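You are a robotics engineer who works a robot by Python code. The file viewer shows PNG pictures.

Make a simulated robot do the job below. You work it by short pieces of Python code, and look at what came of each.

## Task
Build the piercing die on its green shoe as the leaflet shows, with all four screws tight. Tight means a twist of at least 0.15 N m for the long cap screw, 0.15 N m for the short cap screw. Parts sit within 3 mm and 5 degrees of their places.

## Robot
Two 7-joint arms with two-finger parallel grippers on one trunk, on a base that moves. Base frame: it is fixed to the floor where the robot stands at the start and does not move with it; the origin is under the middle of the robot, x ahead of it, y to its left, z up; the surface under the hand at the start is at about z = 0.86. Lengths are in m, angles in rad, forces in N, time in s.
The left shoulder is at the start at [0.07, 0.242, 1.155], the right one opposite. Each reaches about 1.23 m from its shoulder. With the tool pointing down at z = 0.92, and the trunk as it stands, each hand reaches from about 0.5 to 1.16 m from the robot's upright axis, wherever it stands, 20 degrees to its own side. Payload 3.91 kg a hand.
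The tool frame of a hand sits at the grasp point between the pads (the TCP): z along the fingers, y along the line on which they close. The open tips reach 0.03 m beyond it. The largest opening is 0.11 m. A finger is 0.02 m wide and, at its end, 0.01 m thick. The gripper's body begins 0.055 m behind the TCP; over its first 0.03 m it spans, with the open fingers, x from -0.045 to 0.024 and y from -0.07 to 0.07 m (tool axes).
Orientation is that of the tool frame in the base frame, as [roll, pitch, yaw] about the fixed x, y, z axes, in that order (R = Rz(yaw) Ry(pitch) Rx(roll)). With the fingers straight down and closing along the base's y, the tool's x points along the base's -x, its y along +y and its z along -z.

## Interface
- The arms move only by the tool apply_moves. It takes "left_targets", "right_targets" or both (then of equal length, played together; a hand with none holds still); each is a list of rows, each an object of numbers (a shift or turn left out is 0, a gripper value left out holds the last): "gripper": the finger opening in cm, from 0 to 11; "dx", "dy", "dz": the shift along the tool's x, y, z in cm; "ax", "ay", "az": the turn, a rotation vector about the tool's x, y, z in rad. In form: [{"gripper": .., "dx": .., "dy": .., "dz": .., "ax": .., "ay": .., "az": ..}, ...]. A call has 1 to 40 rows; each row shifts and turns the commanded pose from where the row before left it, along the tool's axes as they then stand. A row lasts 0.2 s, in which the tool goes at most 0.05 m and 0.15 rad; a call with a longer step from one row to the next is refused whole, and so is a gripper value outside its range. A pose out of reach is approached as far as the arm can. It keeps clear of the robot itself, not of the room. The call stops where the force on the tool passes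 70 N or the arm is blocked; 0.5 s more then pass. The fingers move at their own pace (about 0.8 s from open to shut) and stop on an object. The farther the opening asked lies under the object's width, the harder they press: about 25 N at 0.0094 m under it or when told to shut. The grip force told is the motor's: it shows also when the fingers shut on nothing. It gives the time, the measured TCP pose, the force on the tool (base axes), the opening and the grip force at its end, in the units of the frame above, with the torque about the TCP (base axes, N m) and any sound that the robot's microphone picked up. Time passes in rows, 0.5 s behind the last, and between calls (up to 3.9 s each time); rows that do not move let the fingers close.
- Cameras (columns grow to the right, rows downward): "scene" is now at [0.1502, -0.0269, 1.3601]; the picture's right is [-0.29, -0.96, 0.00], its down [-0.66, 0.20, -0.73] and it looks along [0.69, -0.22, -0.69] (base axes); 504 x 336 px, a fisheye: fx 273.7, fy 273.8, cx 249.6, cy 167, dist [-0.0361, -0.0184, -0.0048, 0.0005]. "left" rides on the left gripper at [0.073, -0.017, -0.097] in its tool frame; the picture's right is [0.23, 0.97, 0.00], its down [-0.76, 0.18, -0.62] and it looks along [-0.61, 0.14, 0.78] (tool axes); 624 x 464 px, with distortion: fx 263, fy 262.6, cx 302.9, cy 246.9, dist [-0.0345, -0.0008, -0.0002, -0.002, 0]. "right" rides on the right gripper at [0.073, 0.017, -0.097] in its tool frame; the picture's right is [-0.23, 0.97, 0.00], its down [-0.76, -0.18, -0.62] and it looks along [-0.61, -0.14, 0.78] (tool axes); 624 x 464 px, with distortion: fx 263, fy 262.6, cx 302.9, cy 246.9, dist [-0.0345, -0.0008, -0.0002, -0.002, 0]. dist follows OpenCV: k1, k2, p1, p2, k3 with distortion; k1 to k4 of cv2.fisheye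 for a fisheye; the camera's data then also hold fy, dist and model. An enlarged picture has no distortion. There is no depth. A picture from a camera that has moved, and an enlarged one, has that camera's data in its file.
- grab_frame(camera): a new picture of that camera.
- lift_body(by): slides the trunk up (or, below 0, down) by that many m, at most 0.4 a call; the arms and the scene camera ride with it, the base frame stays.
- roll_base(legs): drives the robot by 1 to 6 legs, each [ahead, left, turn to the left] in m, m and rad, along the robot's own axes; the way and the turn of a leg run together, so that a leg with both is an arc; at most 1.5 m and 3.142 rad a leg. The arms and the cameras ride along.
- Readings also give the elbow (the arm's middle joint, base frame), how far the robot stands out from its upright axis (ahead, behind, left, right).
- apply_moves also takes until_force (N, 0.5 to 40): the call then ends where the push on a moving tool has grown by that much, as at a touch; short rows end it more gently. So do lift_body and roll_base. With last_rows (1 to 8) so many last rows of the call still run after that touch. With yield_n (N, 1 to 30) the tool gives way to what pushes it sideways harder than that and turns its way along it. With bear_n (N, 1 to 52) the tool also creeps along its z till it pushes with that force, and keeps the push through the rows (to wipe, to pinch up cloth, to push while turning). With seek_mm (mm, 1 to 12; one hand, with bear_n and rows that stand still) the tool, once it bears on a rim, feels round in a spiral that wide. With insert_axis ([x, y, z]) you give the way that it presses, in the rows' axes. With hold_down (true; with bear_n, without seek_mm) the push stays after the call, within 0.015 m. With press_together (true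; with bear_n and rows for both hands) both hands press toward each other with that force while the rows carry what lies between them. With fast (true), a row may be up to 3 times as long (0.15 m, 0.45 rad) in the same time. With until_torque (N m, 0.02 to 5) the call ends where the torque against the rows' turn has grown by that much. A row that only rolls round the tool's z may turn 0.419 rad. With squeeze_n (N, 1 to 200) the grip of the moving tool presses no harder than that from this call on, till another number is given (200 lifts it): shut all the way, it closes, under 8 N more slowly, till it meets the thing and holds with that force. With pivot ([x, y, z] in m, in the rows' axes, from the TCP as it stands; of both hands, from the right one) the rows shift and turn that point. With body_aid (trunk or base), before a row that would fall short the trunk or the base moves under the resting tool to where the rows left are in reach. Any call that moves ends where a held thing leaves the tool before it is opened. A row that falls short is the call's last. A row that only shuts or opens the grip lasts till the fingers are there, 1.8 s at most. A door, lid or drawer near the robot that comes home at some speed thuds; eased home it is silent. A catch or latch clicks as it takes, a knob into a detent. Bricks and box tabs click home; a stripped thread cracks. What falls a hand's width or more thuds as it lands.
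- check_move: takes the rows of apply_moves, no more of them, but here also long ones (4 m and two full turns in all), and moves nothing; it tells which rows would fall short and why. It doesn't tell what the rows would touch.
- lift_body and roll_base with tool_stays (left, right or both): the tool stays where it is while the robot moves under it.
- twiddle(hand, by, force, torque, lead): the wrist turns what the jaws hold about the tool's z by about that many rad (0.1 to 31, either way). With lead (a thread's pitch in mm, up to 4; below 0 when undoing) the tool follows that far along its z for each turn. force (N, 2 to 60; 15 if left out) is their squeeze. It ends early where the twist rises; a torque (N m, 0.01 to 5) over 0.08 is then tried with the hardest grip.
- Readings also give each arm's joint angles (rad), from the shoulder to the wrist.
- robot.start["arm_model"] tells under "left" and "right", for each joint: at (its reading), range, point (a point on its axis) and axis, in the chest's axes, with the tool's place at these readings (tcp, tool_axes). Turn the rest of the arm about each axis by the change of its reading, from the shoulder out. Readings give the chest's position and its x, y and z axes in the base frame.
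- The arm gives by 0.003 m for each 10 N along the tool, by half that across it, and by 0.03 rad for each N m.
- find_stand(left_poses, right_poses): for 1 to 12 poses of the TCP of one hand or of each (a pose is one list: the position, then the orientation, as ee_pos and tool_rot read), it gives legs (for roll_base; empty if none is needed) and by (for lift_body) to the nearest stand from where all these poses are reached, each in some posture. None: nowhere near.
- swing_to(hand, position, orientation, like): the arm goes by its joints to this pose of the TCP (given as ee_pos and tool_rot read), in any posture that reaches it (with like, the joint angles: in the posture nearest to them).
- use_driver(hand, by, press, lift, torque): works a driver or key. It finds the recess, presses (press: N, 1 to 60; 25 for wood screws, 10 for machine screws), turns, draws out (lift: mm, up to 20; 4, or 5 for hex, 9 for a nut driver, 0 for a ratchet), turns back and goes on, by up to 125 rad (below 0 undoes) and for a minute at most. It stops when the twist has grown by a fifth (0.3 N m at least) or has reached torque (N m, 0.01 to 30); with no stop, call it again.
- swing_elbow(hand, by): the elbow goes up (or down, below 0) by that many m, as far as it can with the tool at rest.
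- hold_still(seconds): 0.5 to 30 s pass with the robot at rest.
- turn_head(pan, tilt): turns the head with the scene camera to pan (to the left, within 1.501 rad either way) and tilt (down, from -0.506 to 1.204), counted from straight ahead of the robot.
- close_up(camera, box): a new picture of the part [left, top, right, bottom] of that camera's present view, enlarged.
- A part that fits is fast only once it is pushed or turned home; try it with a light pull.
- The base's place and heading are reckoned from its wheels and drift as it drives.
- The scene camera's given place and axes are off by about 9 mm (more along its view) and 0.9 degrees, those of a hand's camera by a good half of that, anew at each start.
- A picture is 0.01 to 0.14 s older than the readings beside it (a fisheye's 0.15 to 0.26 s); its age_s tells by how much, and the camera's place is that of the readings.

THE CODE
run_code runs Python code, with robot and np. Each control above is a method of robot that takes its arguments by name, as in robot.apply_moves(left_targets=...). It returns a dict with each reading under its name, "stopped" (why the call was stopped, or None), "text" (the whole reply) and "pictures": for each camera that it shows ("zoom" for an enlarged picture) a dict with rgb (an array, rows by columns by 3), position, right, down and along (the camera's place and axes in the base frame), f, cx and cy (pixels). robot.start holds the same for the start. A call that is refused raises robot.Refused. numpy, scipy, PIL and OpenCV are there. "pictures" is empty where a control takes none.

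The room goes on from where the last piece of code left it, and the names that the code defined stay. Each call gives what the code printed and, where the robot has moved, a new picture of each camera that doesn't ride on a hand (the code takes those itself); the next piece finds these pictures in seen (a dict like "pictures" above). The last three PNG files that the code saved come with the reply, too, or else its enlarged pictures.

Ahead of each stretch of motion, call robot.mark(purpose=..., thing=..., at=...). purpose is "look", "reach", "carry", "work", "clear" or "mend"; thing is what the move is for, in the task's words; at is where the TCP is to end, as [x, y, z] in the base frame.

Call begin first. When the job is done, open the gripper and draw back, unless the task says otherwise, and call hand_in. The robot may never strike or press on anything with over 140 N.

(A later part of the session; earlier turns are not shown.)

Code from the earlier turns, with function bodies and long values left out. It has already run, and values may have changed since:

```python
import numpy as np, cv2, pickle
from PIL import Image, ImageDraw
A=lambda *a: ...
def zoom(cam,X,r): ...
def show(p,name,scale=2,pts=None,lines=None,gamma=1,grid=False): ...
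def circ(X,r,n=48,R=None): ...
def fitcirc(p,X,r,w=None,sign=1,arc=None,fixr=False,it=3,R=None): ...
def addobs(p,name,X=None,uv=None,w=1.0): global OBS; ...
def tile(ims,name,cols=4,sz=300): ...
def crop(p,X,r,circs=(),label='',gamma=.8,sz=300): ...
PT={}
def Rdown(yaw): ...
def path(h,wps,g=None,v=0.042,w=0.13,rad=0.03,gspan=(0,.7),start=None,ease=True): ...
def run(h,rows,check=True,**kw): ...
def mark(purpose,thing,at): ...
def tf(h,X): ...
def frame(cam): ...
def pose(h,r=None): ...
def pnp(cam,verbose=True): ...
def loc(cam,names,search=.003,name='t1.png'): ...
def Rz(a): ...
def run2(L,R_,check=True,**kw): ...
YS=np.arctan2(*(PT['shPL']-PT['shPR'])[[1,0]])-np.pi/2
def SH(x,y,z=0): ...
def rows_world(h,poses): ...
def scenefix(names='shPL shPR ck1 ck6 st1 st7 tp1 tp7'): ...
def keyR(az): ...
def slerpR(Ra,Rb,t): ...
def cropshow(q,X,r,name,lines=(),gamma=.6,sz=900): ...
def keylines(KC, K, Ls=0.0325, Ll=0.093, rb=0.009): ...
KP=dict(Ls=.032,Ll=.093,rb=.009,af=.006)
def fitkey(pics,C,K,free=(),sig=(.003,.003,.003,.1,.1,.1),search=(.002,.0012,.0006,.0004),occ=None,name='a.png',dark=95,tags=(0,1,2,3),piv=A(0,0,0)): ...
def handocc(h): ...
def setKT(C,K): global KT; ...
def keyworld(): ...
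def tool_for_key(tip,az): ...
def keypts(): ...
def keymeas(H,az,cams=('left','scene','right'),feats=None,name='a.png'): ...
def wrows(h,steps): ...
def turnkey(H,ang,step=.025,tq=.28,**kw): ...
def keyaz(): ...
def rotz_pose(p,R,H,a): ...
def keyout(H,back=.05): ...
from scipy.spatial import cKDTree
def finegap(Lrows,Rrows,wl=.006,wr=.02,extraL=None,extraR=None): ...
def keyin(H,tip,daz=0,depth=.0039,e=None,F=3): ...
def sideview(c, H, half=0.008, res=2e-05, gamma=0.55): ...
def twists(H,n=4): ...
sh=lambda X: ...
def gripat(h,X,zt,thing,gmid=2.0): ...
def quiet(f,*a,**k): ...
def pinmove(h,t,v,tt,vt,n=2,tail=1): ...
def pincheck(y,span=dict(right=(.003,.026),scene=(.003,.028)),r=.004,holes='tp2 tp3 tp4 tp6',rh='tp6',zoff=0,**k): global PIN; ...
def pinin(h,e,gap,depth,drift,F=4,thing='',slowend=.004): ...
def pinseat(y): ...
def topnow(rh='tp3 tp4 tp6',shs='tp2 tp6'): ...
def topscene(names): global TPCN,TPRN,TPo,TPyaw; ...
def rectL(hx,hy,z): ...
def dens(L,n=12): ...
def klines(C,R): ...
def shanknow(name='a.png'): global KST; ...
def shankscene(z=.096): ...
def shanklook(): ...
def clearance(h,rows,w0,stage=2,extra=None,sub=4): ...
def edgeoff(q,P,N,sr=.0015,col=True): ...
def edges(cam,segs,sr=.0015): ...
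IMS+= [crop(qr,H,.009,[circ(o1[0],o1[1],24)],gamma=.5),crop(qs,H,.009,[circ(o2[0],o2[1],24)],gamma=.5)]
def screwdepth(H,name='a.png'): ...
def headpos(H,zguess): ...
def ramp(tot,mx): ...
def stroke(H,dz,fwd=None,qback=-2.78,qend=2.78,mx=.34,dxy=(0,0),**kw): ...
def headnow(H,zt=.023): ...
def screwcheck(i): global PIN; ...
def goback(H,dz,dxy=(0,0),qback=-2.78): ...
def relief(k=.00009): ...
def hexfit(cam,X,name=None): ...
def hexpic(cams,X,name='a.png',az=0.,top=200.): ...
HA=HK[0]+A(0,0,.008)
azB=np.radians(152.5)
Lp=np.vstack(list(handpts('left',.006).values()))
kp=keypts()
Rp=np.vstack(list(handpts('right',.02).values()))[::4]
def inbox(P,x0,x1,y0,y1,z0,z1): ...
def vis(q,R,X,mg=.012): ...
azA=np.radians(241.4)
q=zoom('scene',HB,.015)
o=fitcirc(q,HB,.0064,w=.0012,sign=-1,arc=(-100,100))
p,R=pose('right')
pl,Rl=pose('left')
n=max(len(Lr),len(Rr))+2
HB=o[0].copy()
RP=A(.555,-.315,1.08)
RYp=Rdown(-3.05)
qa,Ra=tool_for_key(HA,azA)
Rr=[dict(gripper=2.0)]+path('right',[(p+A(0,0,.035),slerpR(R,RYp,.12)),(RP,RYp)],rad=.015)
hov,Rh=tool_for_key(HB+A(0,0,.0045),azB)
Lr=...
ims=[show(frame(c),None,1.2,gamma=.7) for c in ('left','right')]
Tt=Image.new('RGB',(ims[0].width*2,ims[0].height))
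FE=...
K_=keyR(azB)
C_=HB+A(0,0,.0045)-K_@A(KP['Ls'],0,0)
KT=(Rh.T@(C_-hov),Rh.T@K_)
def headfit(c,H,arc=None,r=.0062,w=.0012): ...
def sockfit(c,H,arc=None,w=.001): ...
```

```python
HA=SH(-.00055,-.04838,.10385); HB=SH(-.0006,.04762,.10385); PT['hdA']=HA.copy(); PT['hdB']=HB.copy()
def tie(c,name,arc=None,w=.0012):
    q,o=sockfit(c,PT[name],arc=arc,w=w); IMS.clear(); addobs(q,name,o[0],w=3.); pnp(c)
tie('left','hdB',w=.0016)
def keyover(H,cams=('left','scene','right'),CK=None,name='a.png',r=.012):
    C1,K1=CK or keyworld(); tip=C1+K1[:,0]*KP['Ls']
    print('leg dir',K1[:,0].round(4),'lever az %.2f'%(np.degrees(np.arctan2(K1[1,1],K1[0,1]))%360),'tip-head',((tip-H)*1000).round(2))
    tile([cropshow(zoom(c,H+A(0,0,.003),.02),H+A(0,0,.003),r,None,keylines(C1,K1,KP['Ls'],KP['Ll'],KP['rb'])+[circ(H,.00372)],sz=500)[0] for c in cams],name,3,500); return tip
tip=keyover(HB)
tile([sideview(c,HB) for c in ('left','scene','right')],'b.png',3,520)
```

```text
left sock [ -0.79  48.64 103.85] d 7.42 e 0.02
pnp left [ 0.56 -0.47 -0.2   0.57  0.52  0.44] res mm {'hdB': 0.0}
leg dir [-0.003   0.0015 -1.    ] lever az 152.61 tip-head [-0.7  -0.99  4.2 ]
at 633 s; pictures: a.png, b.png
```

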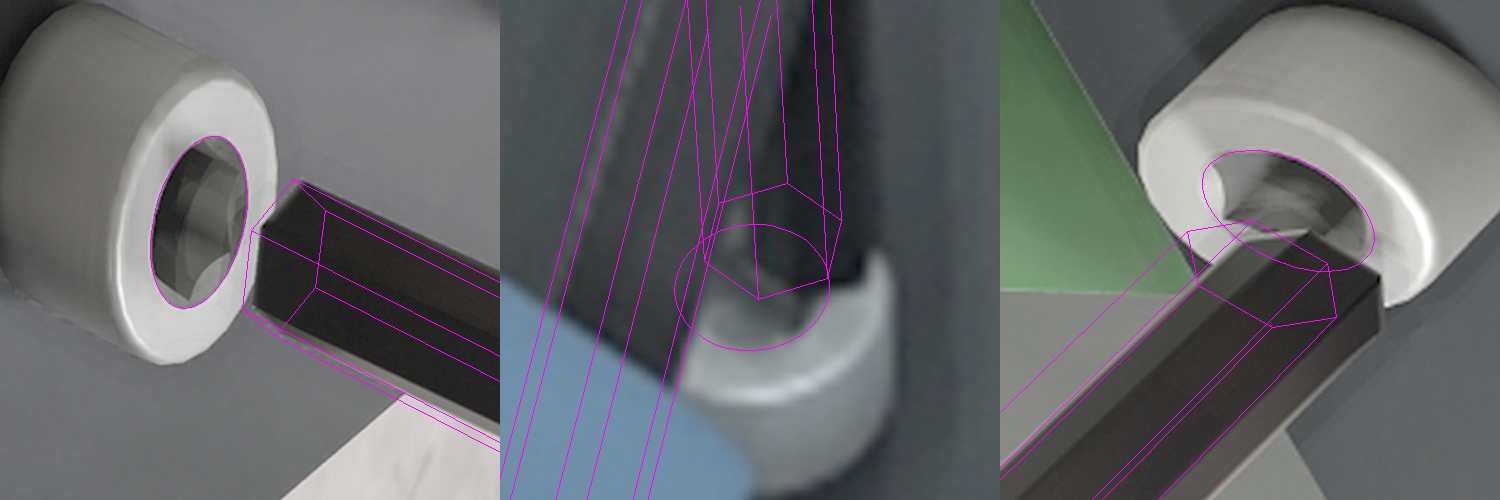

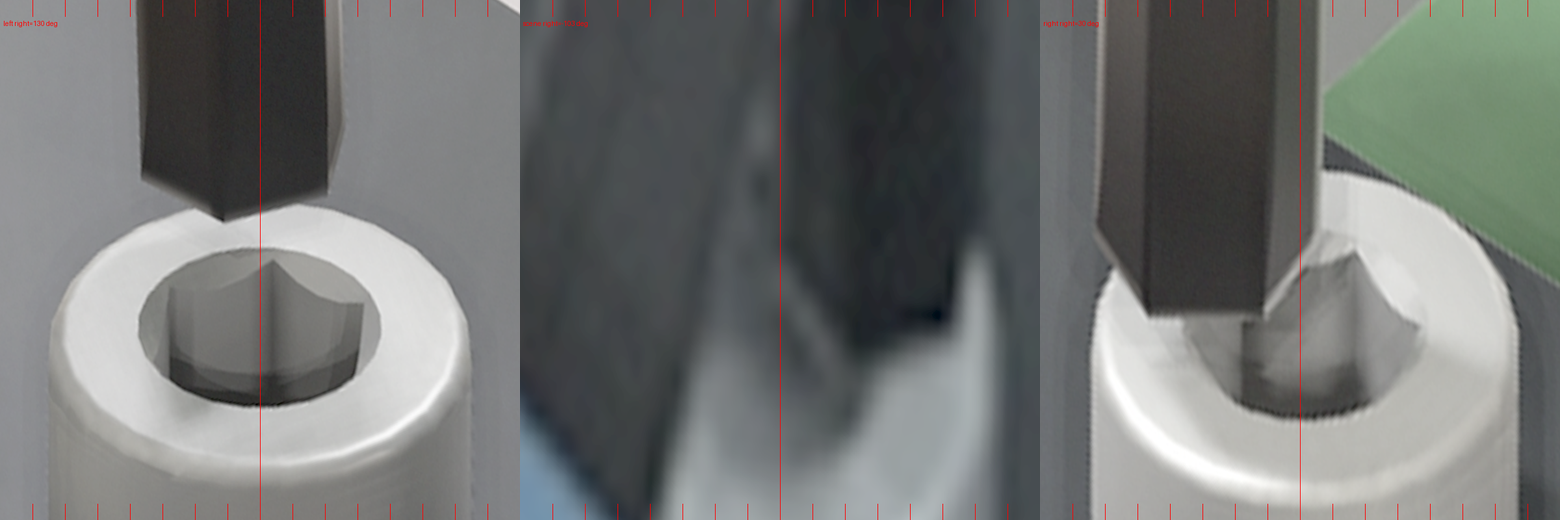

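```python
def solve2(a1,v1,a2,v2): return np.linalg.solve([[np.cos(np.radians(a)),np.sin(np.radians(a))] for a in (a1,a2)],[v1,v2])
e=solve2(130,-.51,30,-2.94); tl=solve2(130,.022,30,-.009)
ex=A(tl[0],tl[1],-1); ex/=np.linalg.norm(ex); az=np.radians(148.5); ey=A(np.cos(az),np.sin(az),0); ey-=ex*(ey@ex); ey/=np.linalg.norm(ey); K1=np.c_[ex,ey,np.cross(ex,ey)]
tip=HB+A(e[0],e[1],3.9)/1e3; C1=tip-K1[:,0]*KP['Ls']
keyover(HB,CK=(C1,K1))
mid=C1+K1@A(.012,.03,0)
tile([cropshow(zoom(c,mid,.055),mid,.05,None,keylines(C1,K1,KP['Ls'],KP['Ll'],KP['rb']),sz=600)[0] for c in ('left','scene','right')],'b.png',3,600)
print(tf('left',C1+K1@A(0,.052,0))*1e3)
```

```text
leg dir [-0.0182  0.0135 -0.9997] lever az 148.50 tip-head [-2.03 -2.37  3.9 ]
[-0.3749 -0.2732 25.1947]
at 633 s; pictures: a.png, b.png
```

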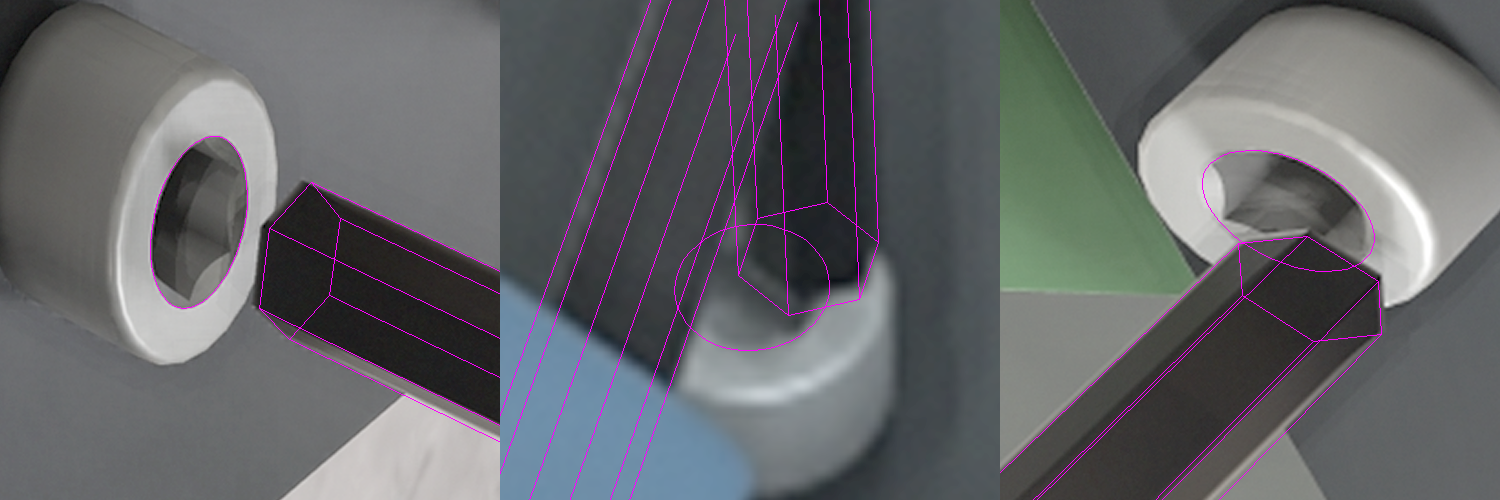

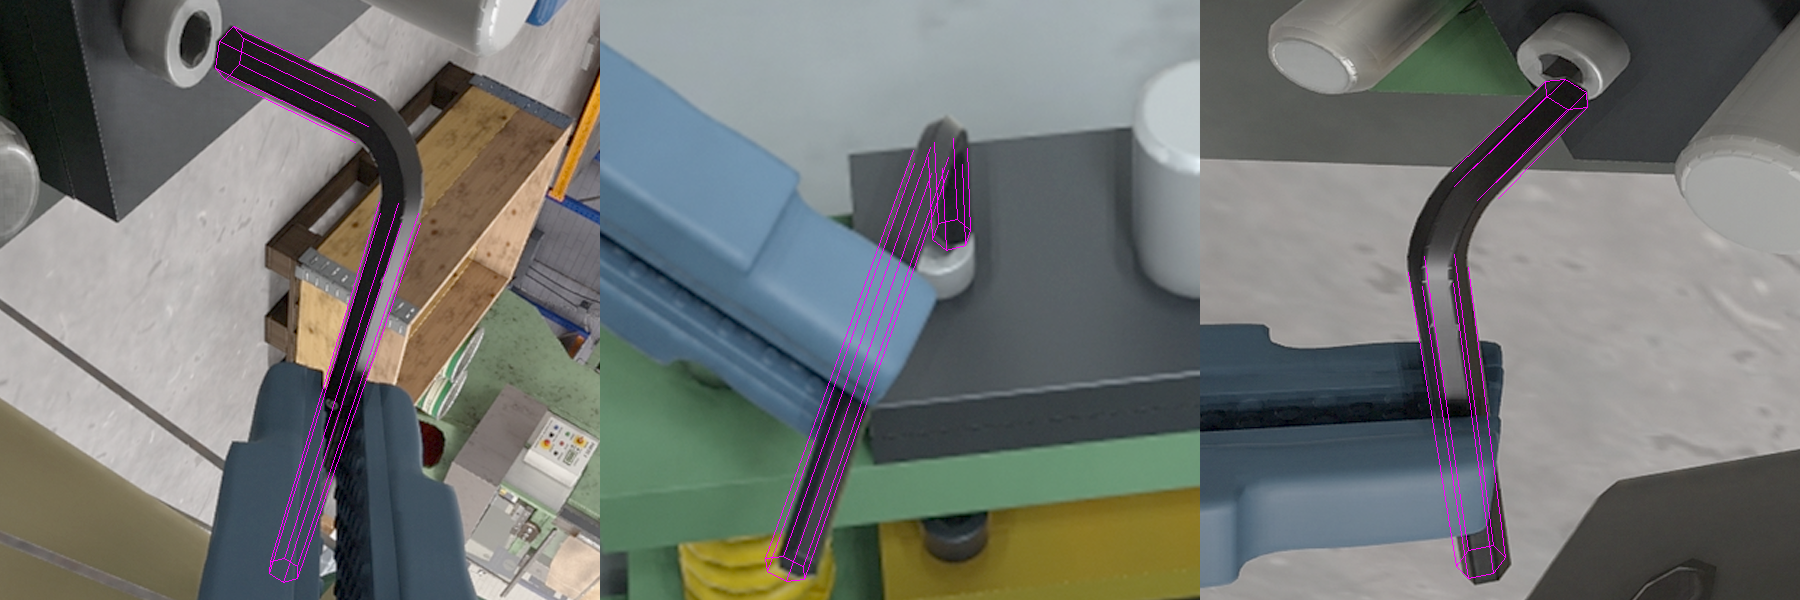

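```python
tip=HB+A(e[0],e[1],3.6)/1e3; K1=Rz(np.radians(1.1))@K1; C1=tip-K1[:,0]*KP['Ls']
def keyfit2(C0,K0,cams=('left','scene','right'),search=(.0006,.0004,.0003),name='c.png'):
    mid=C0+K0@A(.017,.015,0)
    pics=[zoom(c,mid if c=='left' else C0+K0@A(.01,.04,0),.035 if c=='left' else .055) for c in cams]
    C1,K1,_=fitkey(pics,C0,K0,search=search,occ=handocc('left'),tags=(0,1,2,3,4),dark=160,name=name,sig=(.0005,.0005,.0005,.015,.015,.015),piv=A(KP['Ls'],0,0)); return C1,K1
C2,K2=keyfit2(C1,K1); tip2=keyover(HB,CK=(C2,K2)); print(tf('left',C2+K2@A(0,.052,0))*1e3)
```

```text
key fit d [ 0.01  0.06  0.05 -4.08  9.76 17.7 ] sd [0.04 0.02 0.04 0.53 1.61 0.73] n [45, 46, 49] med [1.62, 1.71, 1.03]
leg dir [-0.0386  0.0136 -0.9992] lever az 149.83 tip-head [-2.05 -2.29  3.59]
[ 0.1904  0.6572 25.5658]
at 633 s; pictures: a.png
```

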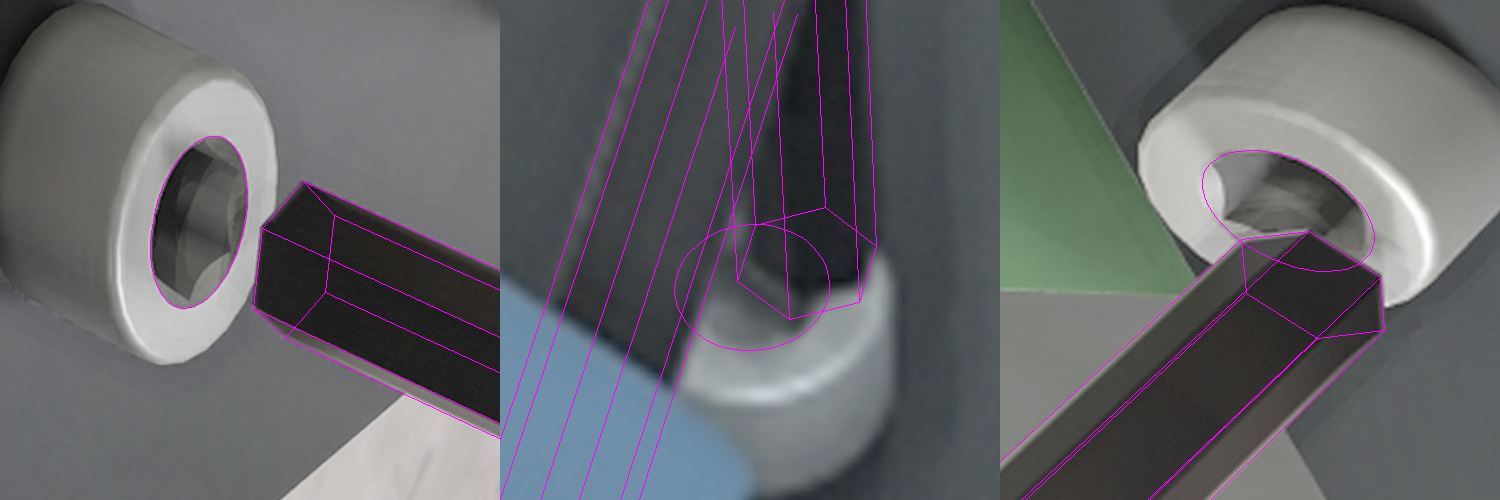

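```python
setKT(C2,K2); azB=np.radians(153.3)
def keyto(H,az,gap,n=2):
    p,R=pose('left'); q,R1=tool_for_key(H+A(0,0,gap),az)
    P=[(p+(q-p)*f,slerpR(R,R1,f)) for f in ([.6,1] if n==2 else np.linspace(0,1,n+1)[1:])]
    mark('carry','hex key',q); return run('left',rows_world('left',P)+[dict(dz=0)]*2)
def sides(H,cams=('left','scene','right'),name='b.png'): tile([sideview(c,H) for c in cams],name,3,520)
r=keyto(HB,azB,.0018)
quiet(loc,'right',FE['right'],name=None); quiet(scenefix,FE['scene'])
sides(HB); print((keyworld()[0]+keyworld()[1][:,0]*KP['Ls']-HB)*1e3,np.degrees(keyaz()))
```

```text
L p=[ 0.4744 -0.0676  1.0376] yaw=2.5526 lean=(-0.5096,-0.7154) F=[0.0, 0.4, -0.7] M=[0.03, -0.02, -0.02] w=0.0054 gf=25.2 q=[ 1.21  0.7  -1.52  2.19 -1.03  0.85  0.58]
  t=633.8 stopped=None {'left_mean force': [-0.22, -0.24, -0.06], 'right_mean force': [-0.38, -0.12, -0.2], "left joints allow a turn about the tool's z of": [3.665, -3.84]}
pnp right [ 0.01  0.22  0.46 -1.23  0.36 -0.37] res mm {'ck1': 0.05, 'ck2': 0.01, 'ck3': 0.03, 'ck4': 0.04, 'ck5': 0.04, 'ck6': 0.08, 'ck7': 0.06}
pnp scene [-0.03 -0.03 -0.01  0.06 -0.06 -0.  ] res mm {'rk2': 0.16, 'rk3': 0.17, 'rk4': 0.1, 'ck1': 0.04, 'ck2': 0.12, 'ck6': 0.02, 'ck7': 0.02}
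[1.4244 1.4297 1.4792] 153.0057063783463
at 634 s; pictures: scene, b.png
```

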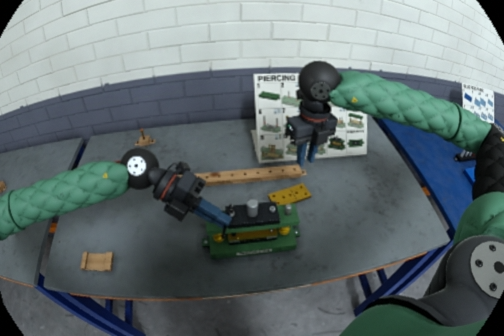

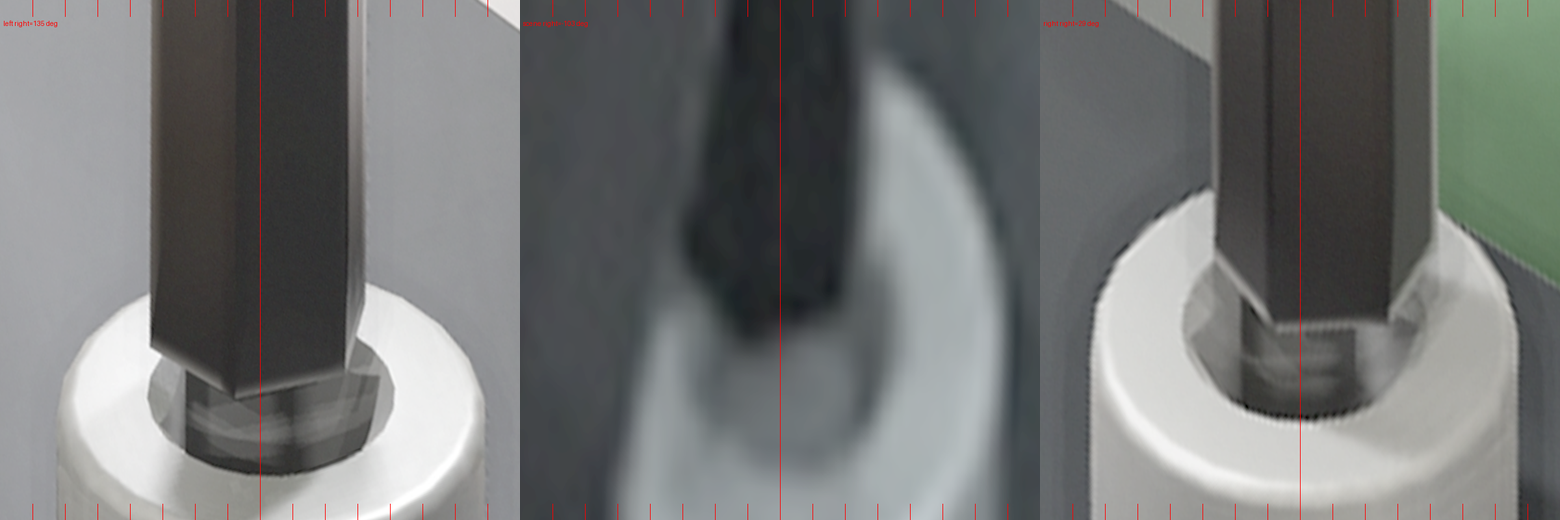

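```python
e=solve2(135,-.41,29,.66)/1e3; tip=HB+A(e[0],e[1],.0021)
r=keyin(HB,tip,depth=.0042,F=3.5)
quiet(loc,'right',FE['right'],name=None); quiet(scenefix,FE['scene'])
sides(HB); print((keyworld()[0]+keyworld()[1][:,0]*KP['Ls']-HB)*1e3,np.degrees(keyaz()))
```

```text
L p=[ 0.472  -0.0684  1.0361] yaw=2.5526 lean=(-0.5094,-0.7161) F=[-0.1, -0.2, 0.6] M=[0.01, -0.02, 0.0] w=0.0054 gf=24.8 q=[ 1.21  0.7  -1.52  2.19 -1.04  0.84  0.58]
  t=635.7 stopped=stopped in row 7 (left hand): the force on the tool changed by as much as was asked; the commanded pose now lies on the row's line, as far along as the tool got {"left joints allow a turn about the tool's z of": [3.665, -3.84], 'stopped in row 7 (left hand)': "the force on the tool changed by as much as was asked; the commanded pose now lies on the row's line, as far along as the tool got"}
pnp right [ 0.03  0.04  0.39 -0.7   0.39 -0.34] res mm {'ck1': 0.06, 'ck2': 0.01, 'ck3': 0.06, 'ck4': 0.04, 'ck5': 0.04, 'ck6': 0.09, 'ck7': 0.06}
pnp scene [ 0.   -0.03 -0.02  0.05  0.   -0.  ] res mm {'rk2': 0.18, 'rk3': 0.15, 'rk4': 0.11, 'ck1': 0.09, 'ck2': 0.16, 'ck6': 0.03, 'ck7': 0.05}
[-0.759   0.7151  0.2623] 152.92544446140747
at 636 s; pictures: scene, b.png
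```

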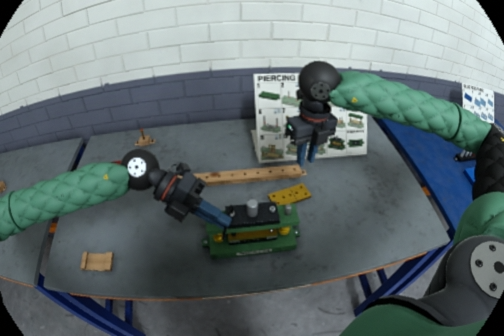

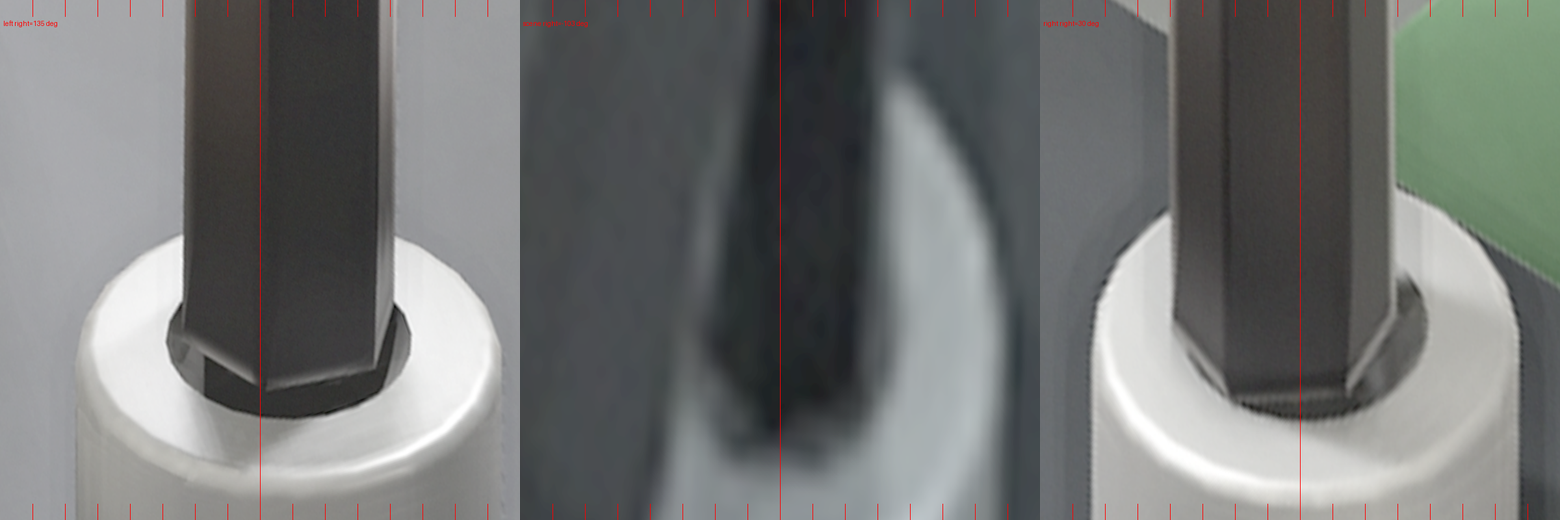

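```python
def keyslide(e,F=5,down=.0042):
    e=A(e[0],e[1],0); steps=[e*.3+A(0,0,-.0003),e*.3+A(0,0,-.0003),e*.3+A(0,0,-.0003),e*.2+A(0,0,-.0003),A(0,0,-.0004)]+[A(0,0,-(down-.0010)/4)]*4
    mark('carry','hex key',pose('left')[0]+np.sum(steps,0)); return run('left',wrows('left',steps),until_force=F)
r=keyslide(-solve2(135,0,30,-.66)/1e3)
quiet(loc,'right',FE['right'],name=None); quiet(scenefix,FE['scene'])
sides(HB); print((keyworld()[0]+keyworld()[1][:,0]*KP['Ls']-HB)*1e3,np.degrees(keyaz()))
```

```text
L p=[ 0.4728 -0.0676  1.0322] yaw=2.5526 lean=(-0.5075,-0.7185) F=[2.2, -1.4, 0.4] M=[-0.1, -0.06, -0.05] w=0.0054 gf=24.6 q=[ 1.2   0.7  -1.52  2.19 -1.04  0.84  0.56]
  t=637.7 stopped=None {"left joints allow a turn about the tool's z of": [3.665, -3.84]}
pnp right [ 0.06  0.18  0.46 -1.14  0.46 -0.29] res mm {'ck1': 0.05, 'ck2': 0.01, 'ck3': 0.03, 'ck4': 0.04, 'ck5': 0.04, 'ck6': 0.08, 'ck7': 0.06}
pnp scene [ 0.01 -0.05 -0.01  0.09  0.01 -0.01] res mm {'rk2': 0.13, 'rk3': 0.09, 'rk4': 0.1, 'ck1': 0.05, 'ck2': 0.1, 'ck6': 0.04, 'ck7': 0.01}
[ 0.9221  1.5974 -3.3415] 153.03472280945152
at 638 s; pictures: scene, b.png
```

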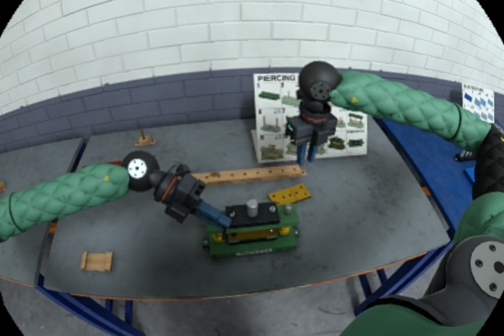

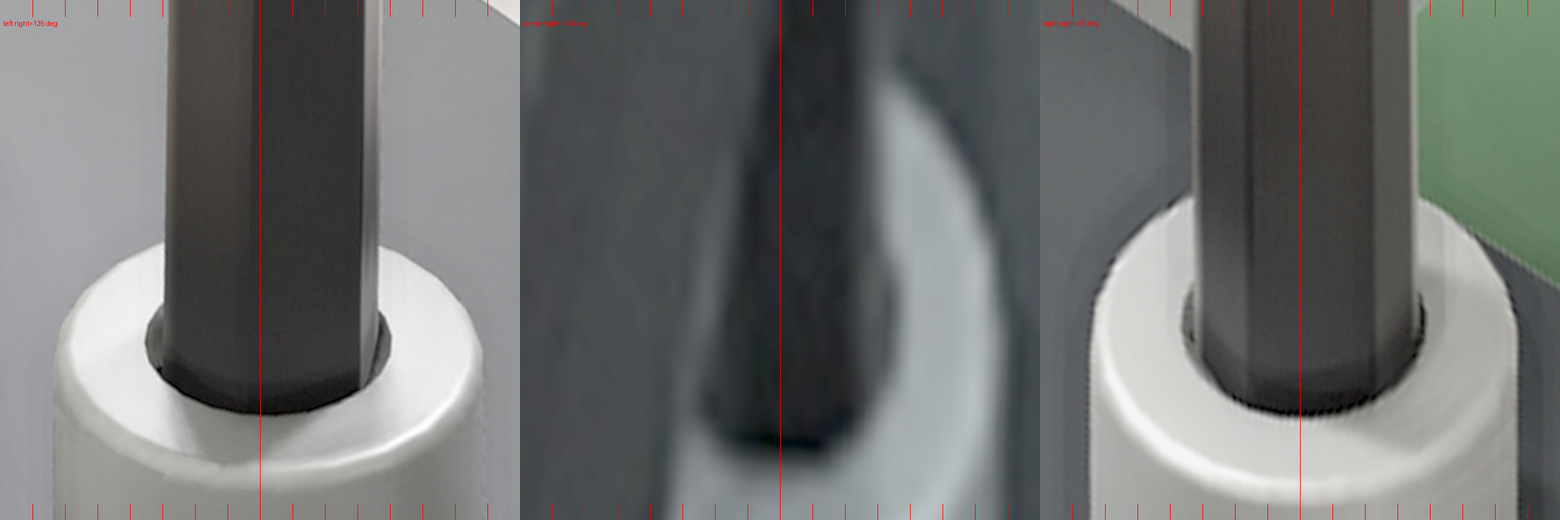

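```python
def keytip(): C,K=keyworld(); return C+K[:,0]*KP['Ls']
p,R=pose('left'); mark('work','short cap screw',rotz_pose(p,R,HB,-.6)[0])
r=run('left',wrows('left',[A(.0002,-.00015,-.0006)]))
Hs=keytip(); a0=keyaz()
r=turnkey(Hs,.62,step=.03,tq=.28); print('turned %.1f'%np.degrees(a0-keyaz()))
quiet(loc,'right',FE['right'],name=None); sides(HB)
```

```text
L p=[ 0.4725 -0.0686  1.0306] yaw=2.5536 lean=(-0.5068,-0.7190) F=[2.9, -1.6, 1.2] M=[-0.1, -0.12, 0.0] w=0.0054 gf=25.0 q=[ 1.2   0.7  -1.52  2.19 -1.04  0.84  0.57]
  t=638.1 stopped=None {"left joints allow a turn about the tool's z of": [3.665, -3.84]}
L p=[ 0.5014 -0.058   1.0304] yaw=1.9416 lean=(-0.8304,-0.2949) F=[-3.3, -2.3, 1.6] M=[0.09, 0.26, 0.2] w=0.0054 gf=25.2 q=[ 1.22  0.54 -1.48  1.94 -0.82  1.44  0.15]
  t=644.4 stopped=None {"left joints allow a turn about the tool's z of": [3.491, -3.84]}
twist about the screw 0.384
turned 35.1
pnp right [ 0.05  0.16  0.46 -1.08  0.41 -0.27] res mm {'ck1': 0.05, 'ck2': 0.02, 'ck3': 0.06, 'ck4': 0.04, 'ck5': 0.04, 'ck6': 0.08, 'ck7': 0.05}
at 644 s; pictures: scene, b.png
```

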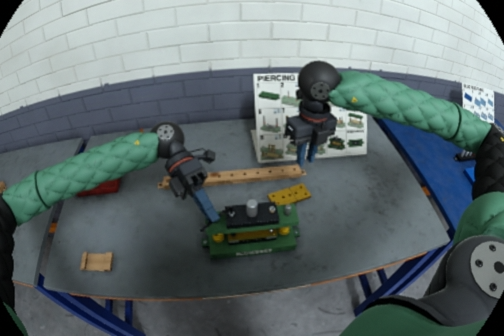

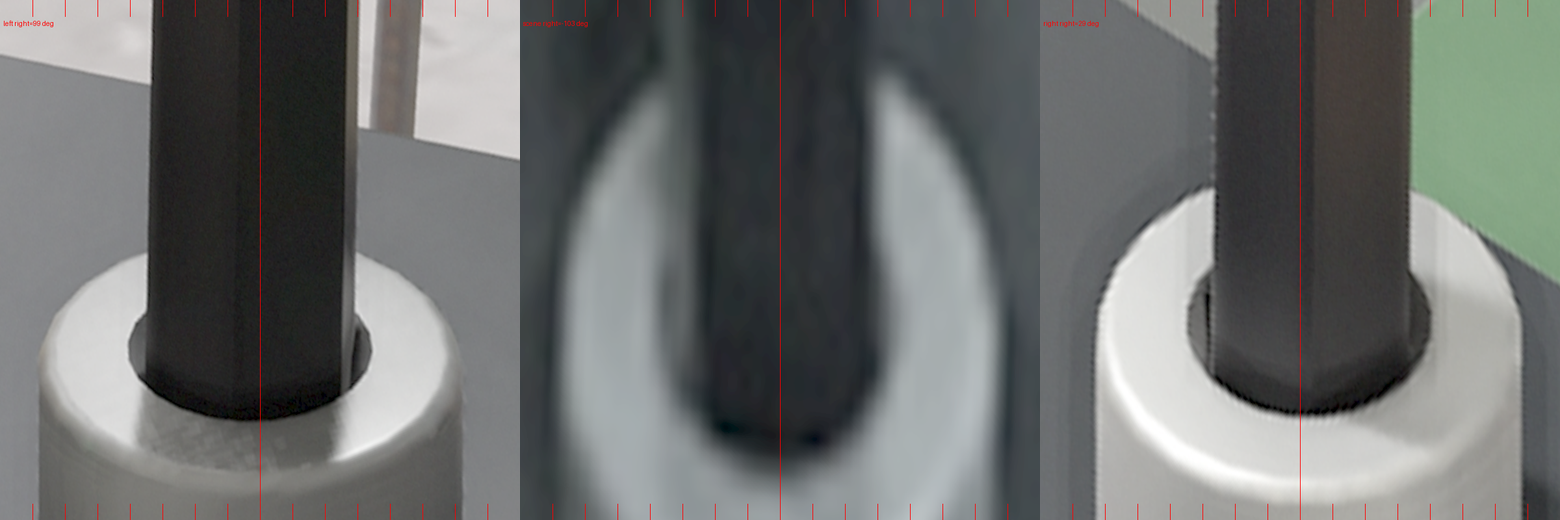

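```python
out=twists(Hs,2)
```

```text
[-3.21 -3.01  1.99] [0.08 0.23 0.14] twist 0.323
[-2.9  -3.33  2.01] [0.02 0.18 0.17] twist 0.338
  t=645.4 stopped=None {'left_mean force': [-2.9, -3.33, 2.01], 'right_mean force': [0.38, -0.16, -0.1]}
mean 0.331
at 645 s; pictures: scene
```

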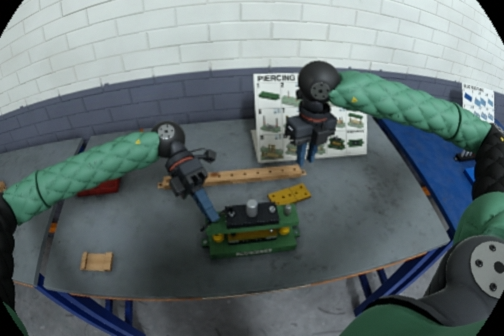

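```python
rows,(pa,Ra)=keyout(Hs,back=.085)
azA=np.radians(241.4+3.0)   # the key gives a few degrees in the fingers under load
hov,Rh=tool_for_key(HA+A(0,0,.005),azA); t0=Hs+A(0,0,.007); a1=keyaz()+.085
W=[tool_for_key(A(t0[0]-.004,t0[1],HB[2]+.022),a1+.18),tool_for_key((HA+HB)/2+Rz(YS)@A(-.028,0,.03),(a1+azA)/2+.1),tool_for_key(HA+A(-.004,0,.022),azA-.1),(hov,Rh)]
rows+=path('left',W,start=(pa,Ra),rad=.012,w=.14)+[dict(dz=0)]*2
cl=clearance('left',rows,.006,extra=keypts()); print(len(rows),cl); print(finegap(rows,[],extraL=keypts()).min()); print(robot.check_move(left_targets=rows)['text'])
```

```text
23 [(3, 'shp'), (3, 'shp'), (3, 'shp'), (6, 'shp'), (12, 'shp'), (21, 'shp'), (21, 'shank'), (14, 'shank'), (8, 'shank'), (5, 'shank'), (4, 'shank'), (5, 'shank'), (8, 'shank'), (7, 'shank'), (6, 'shank'), (6, 'shank'), (11, 'shank'), (17, 'shank'), (24, 'shank'), (20, 'shp'), (13, 'shp'), (13, 'shp'), (13, 'shp')]
0.08246862516031528
every row is in reach
at 645 s; pictures: scene
```

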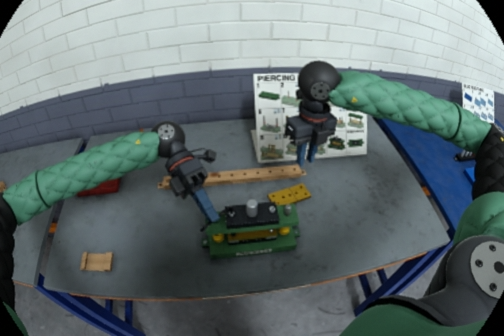

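```python
rows,(pa,Ra)=keyout(Hs,back=.085)
W=[]
for f in np.linspace(0,1,9)[1:-1]:
    tp=t0+(HA+A(0,0,.005)-t0)*(3*f*f-2*f**3)+A(0,0,.038)*min(1,np.sin(np.pi*f)*1.35)+Rz(YS)@A(-.012,0,0)*np.sin(np.pi*f)
    W.append(tool_for_key(tp,a1+(azA-a1)*min(1,f*1.08)))
W.append((hov,Rh))
rows+=path('left',W,start=(pa,Ra),rad=.012,w=.14)+[dict(dz=0)]*2
cl=clearance('left',rows,.006,extra=keypts()); print(len(rows),cl); g=finegap(rows,[],extraL=keypts()).min(); print(g)
if min(c[0] for c in cl if c[1]!='shp')>=12 and g>.06:
    mark('carry','hex key',hov); r=run('left',rows)
    quiet(loc,'right',FE['right'],name=None); quiet(scenefix,FE['scene'])
    IMS.clear(); sockfit('left',HA,w=.0016); headfit('right',HB); IMS.clear()
    sides(HA); keyover(HA)
```

```text
23 [(3, 'shp'), (3, 'shp'), (3, 'shp'), (6, 'shp'), (11, 'shp'), (17, 'shp'), (25, 'shank'), (21, 'shank'), (17, 'shank'), (13, 'shank'), (10, 'shank'), (10, 'shank'), (10, 'shank'), (10, 'shank'), (11, 'shank'), (12, 'shank'), (16, 'shank'), (20, 'shank'), (23, 'shank'), (20, 'shp'), (13, 'shp'), (13, 'shp'), (13, 'shp')]
0.0824686251603153
at 645 s; pictures: none, as the robot has not moved
```

```python
rows,(pa,Ra)=keyout(Hs,back=.085)
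W=[]
for f in np.linspace(0,1,9)[1:-1]:
    tp=t0+(HA+A(0,0,.005)-t0)*(3*f*f-2*f**3)+A(0,0,.046)*min(1,np.sin(np.pi*f)*1.3)+Rz(YS)@A(-.012,0,0)*np.sin(np.pi*f)
    W.append(tool_for_key(tp,a1+(azA-a1)*min(1,f*1.08)))
W.append((hov,Rh))
rows+=path('left',W,start=(pa,Ra),rad=.012,w=.14)+[dict(dz=0)]*2
cl=clearance('left',rows,.006,extra=keypts()); print(len(rows),cl); g=finegap(rows,[],extraL=keypts()).min(); print(g)
if min(c[0] for c in cl if c[1]!='shp')>=12 and g>.06:
    mark('carry','hex key',hov); r=run('left',rows)
    quiet(loc,'right',FE['right'],name=None); quiet(scenefix,FE['scene'])
    IMS.clear(); sockfit('left',HA,w=.0016); headfit('right',HB); IMS.clear()
    sides(HA); keyover(HA)
```

```text
23 [(3, 'shp'), (3, 'shp'), (3, 'shp'), (6, 'shp'), (11, 'shp'), (18, 'shp'), (25, 'shank'), (22, 'shank'), (21, 'shank'), (19, 'shank'), (18, 'shank'), (18, 'shank'), (18, 'shank'), (18, 'shank'), (19, 'shank'), (19, 'shank'), (21, 'shank'), (22, 'shank'), (24, 'shank'), (21, 'shp'), (13, 'shp'), (13, 'shp'), (13, 'shp')]
0.0824686251603153
L p=[ 0.4454 -0.236   1.0419] yaw=-2.1396 lean=(0.7293,-0.4954) F=[-0.1, -0.4, -0.4] M=[-0.01, -0.02, -0.04] w=0.0054 gf=25.1 q=[ 1.68 -0.01 -2.01  2.35  0.29 -1.58  0.5 ]
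  t=651.9 stopped=None {'left_mean force': [0.14, 0.01, -0.2], 'right_mean force': [0.07, -0.25, 0.48], "left joints allow a turn about the tool's z of": [1.396, -4.014]}
pnp right [ 0.05  0.16  0.43 -1.06  0.44 -0.3 ] res mm {'ck1': 0.05, 'ck2': 0.01, 'ck3': 0.05, 'ck4': 0.06, 'ck5': 0.06, 'ck6': 0.08, 'ck7': 0.06}
pnp scene [ 0.02 -0.06  0.01  0.12  0.04 -0.02] res mm {'rk4': 0.07, 'ck2': 0.07, 'ck6': 0.07, 'ck7': 0.16}
left sock [ -1.18 -47.18 103.85] d 7.42 e 0.04
right [ -0.14  47.65 103.85] d 13.06 e 0.07
leg dir [ 0.004  -0.0016 -1.    ] lever az 244.17 tip-head [-1.3   2.96  5.62]
at 652 s; pictures: scene, b.png, a.png
```

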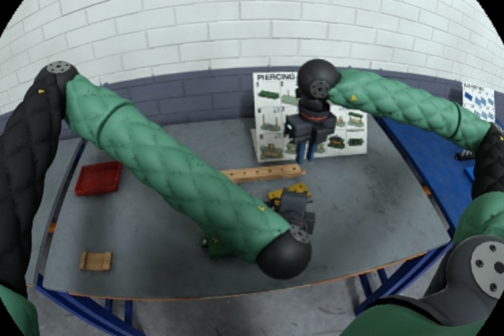

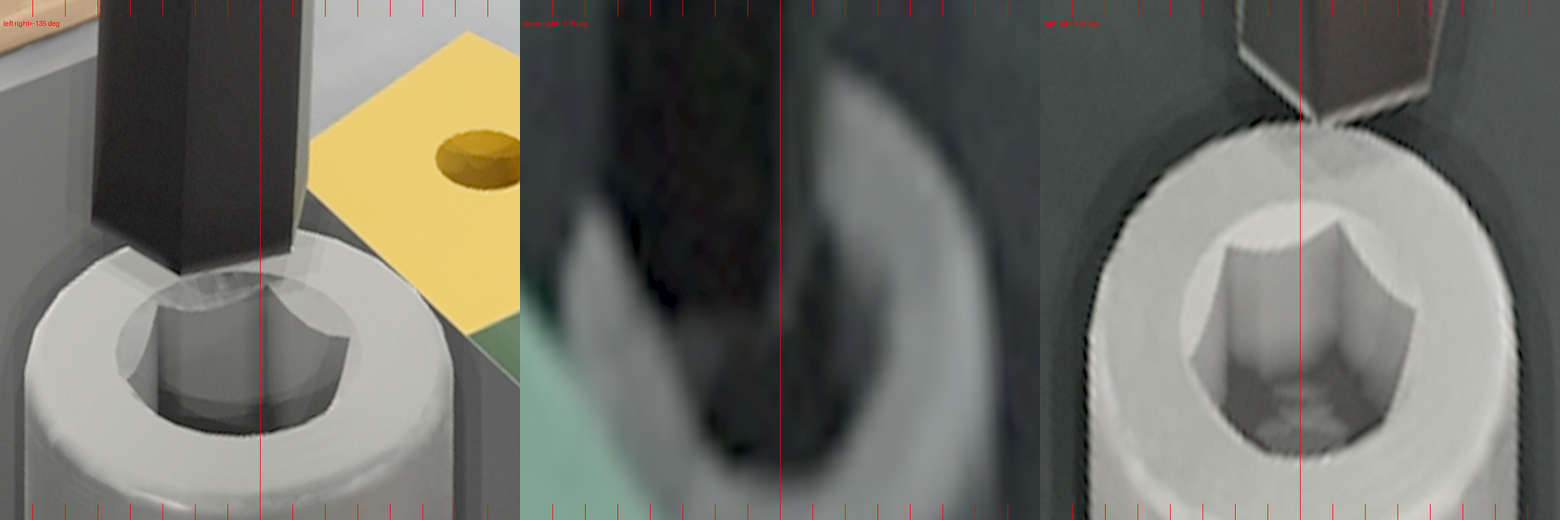

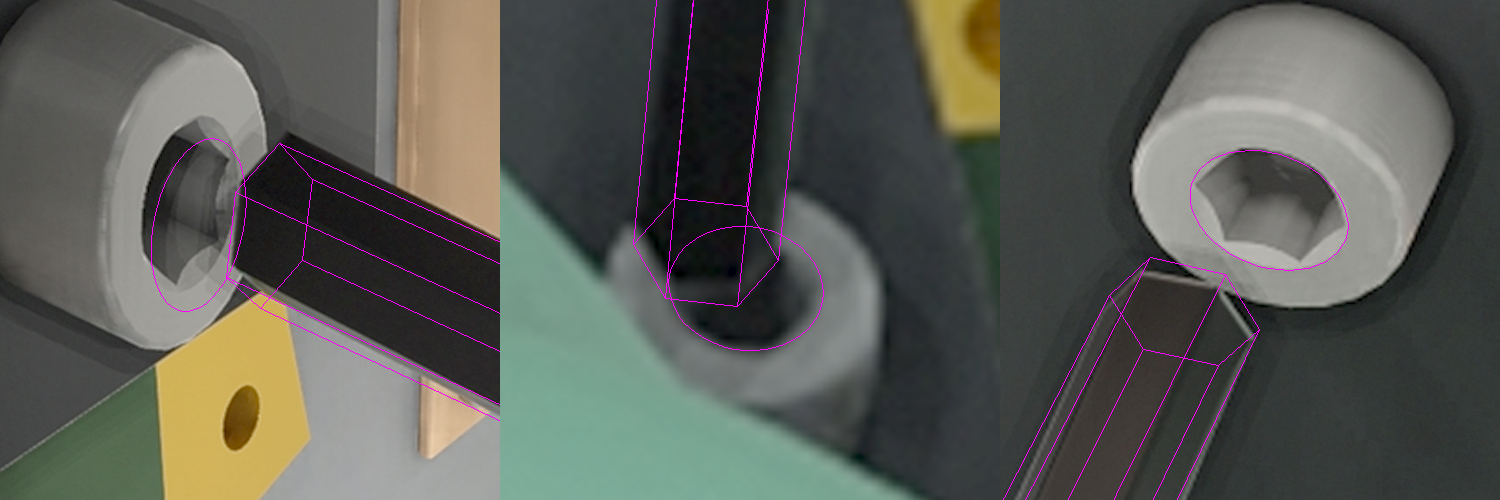

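```python
tie('left','hdA',w=.0016)
C1,K1=keyworld(); tip=C1+K1[:,0]*KP['Ls']; print((tip-HA)*1e3)
K1=Rz(np.radians(1.))@K1; tip=HA+A(-1.34,2.9,6.7)/1e3; C1=tip-K1[:,0]*KP['Ls']
C2,K2=keyfit2(C1,K1,cams=('left','right'),search=(.0008,.0005,.0003),name='c.png'); tip2=keyover(HA,CK=(C2,K2)); print(tf('left',C2+K2@A(0,.052,0))*1e3)
tile(hexpic(['right','left'],HA,top=220),'b.png',2,700)
```

```text
left sock [ -1.18 -47.18 103.85] d 7.42 e 0.03
pnp left [ 0.32  0.59  0.43 -0.88  0.4   0.1 ] res mm {'hdA': 0.0}
[-1.4902  2.2384  6.1677]
key fit d [  0.08  -0.14   0.36 -21.45   6.43 -30.69] sd [0.03 0.02 0.06 1.68 2.45 1.24] n [52, 50] med [1.13, 0.76]
leg dir [ 0.0228  0.0231 -0.9995] lever az 246.38 tip-head [-1.61  3.18  6.62]
[ 0.2692  0.2808 27.2942]
at 652 s; pictures: c.png, a.png, b.png
```

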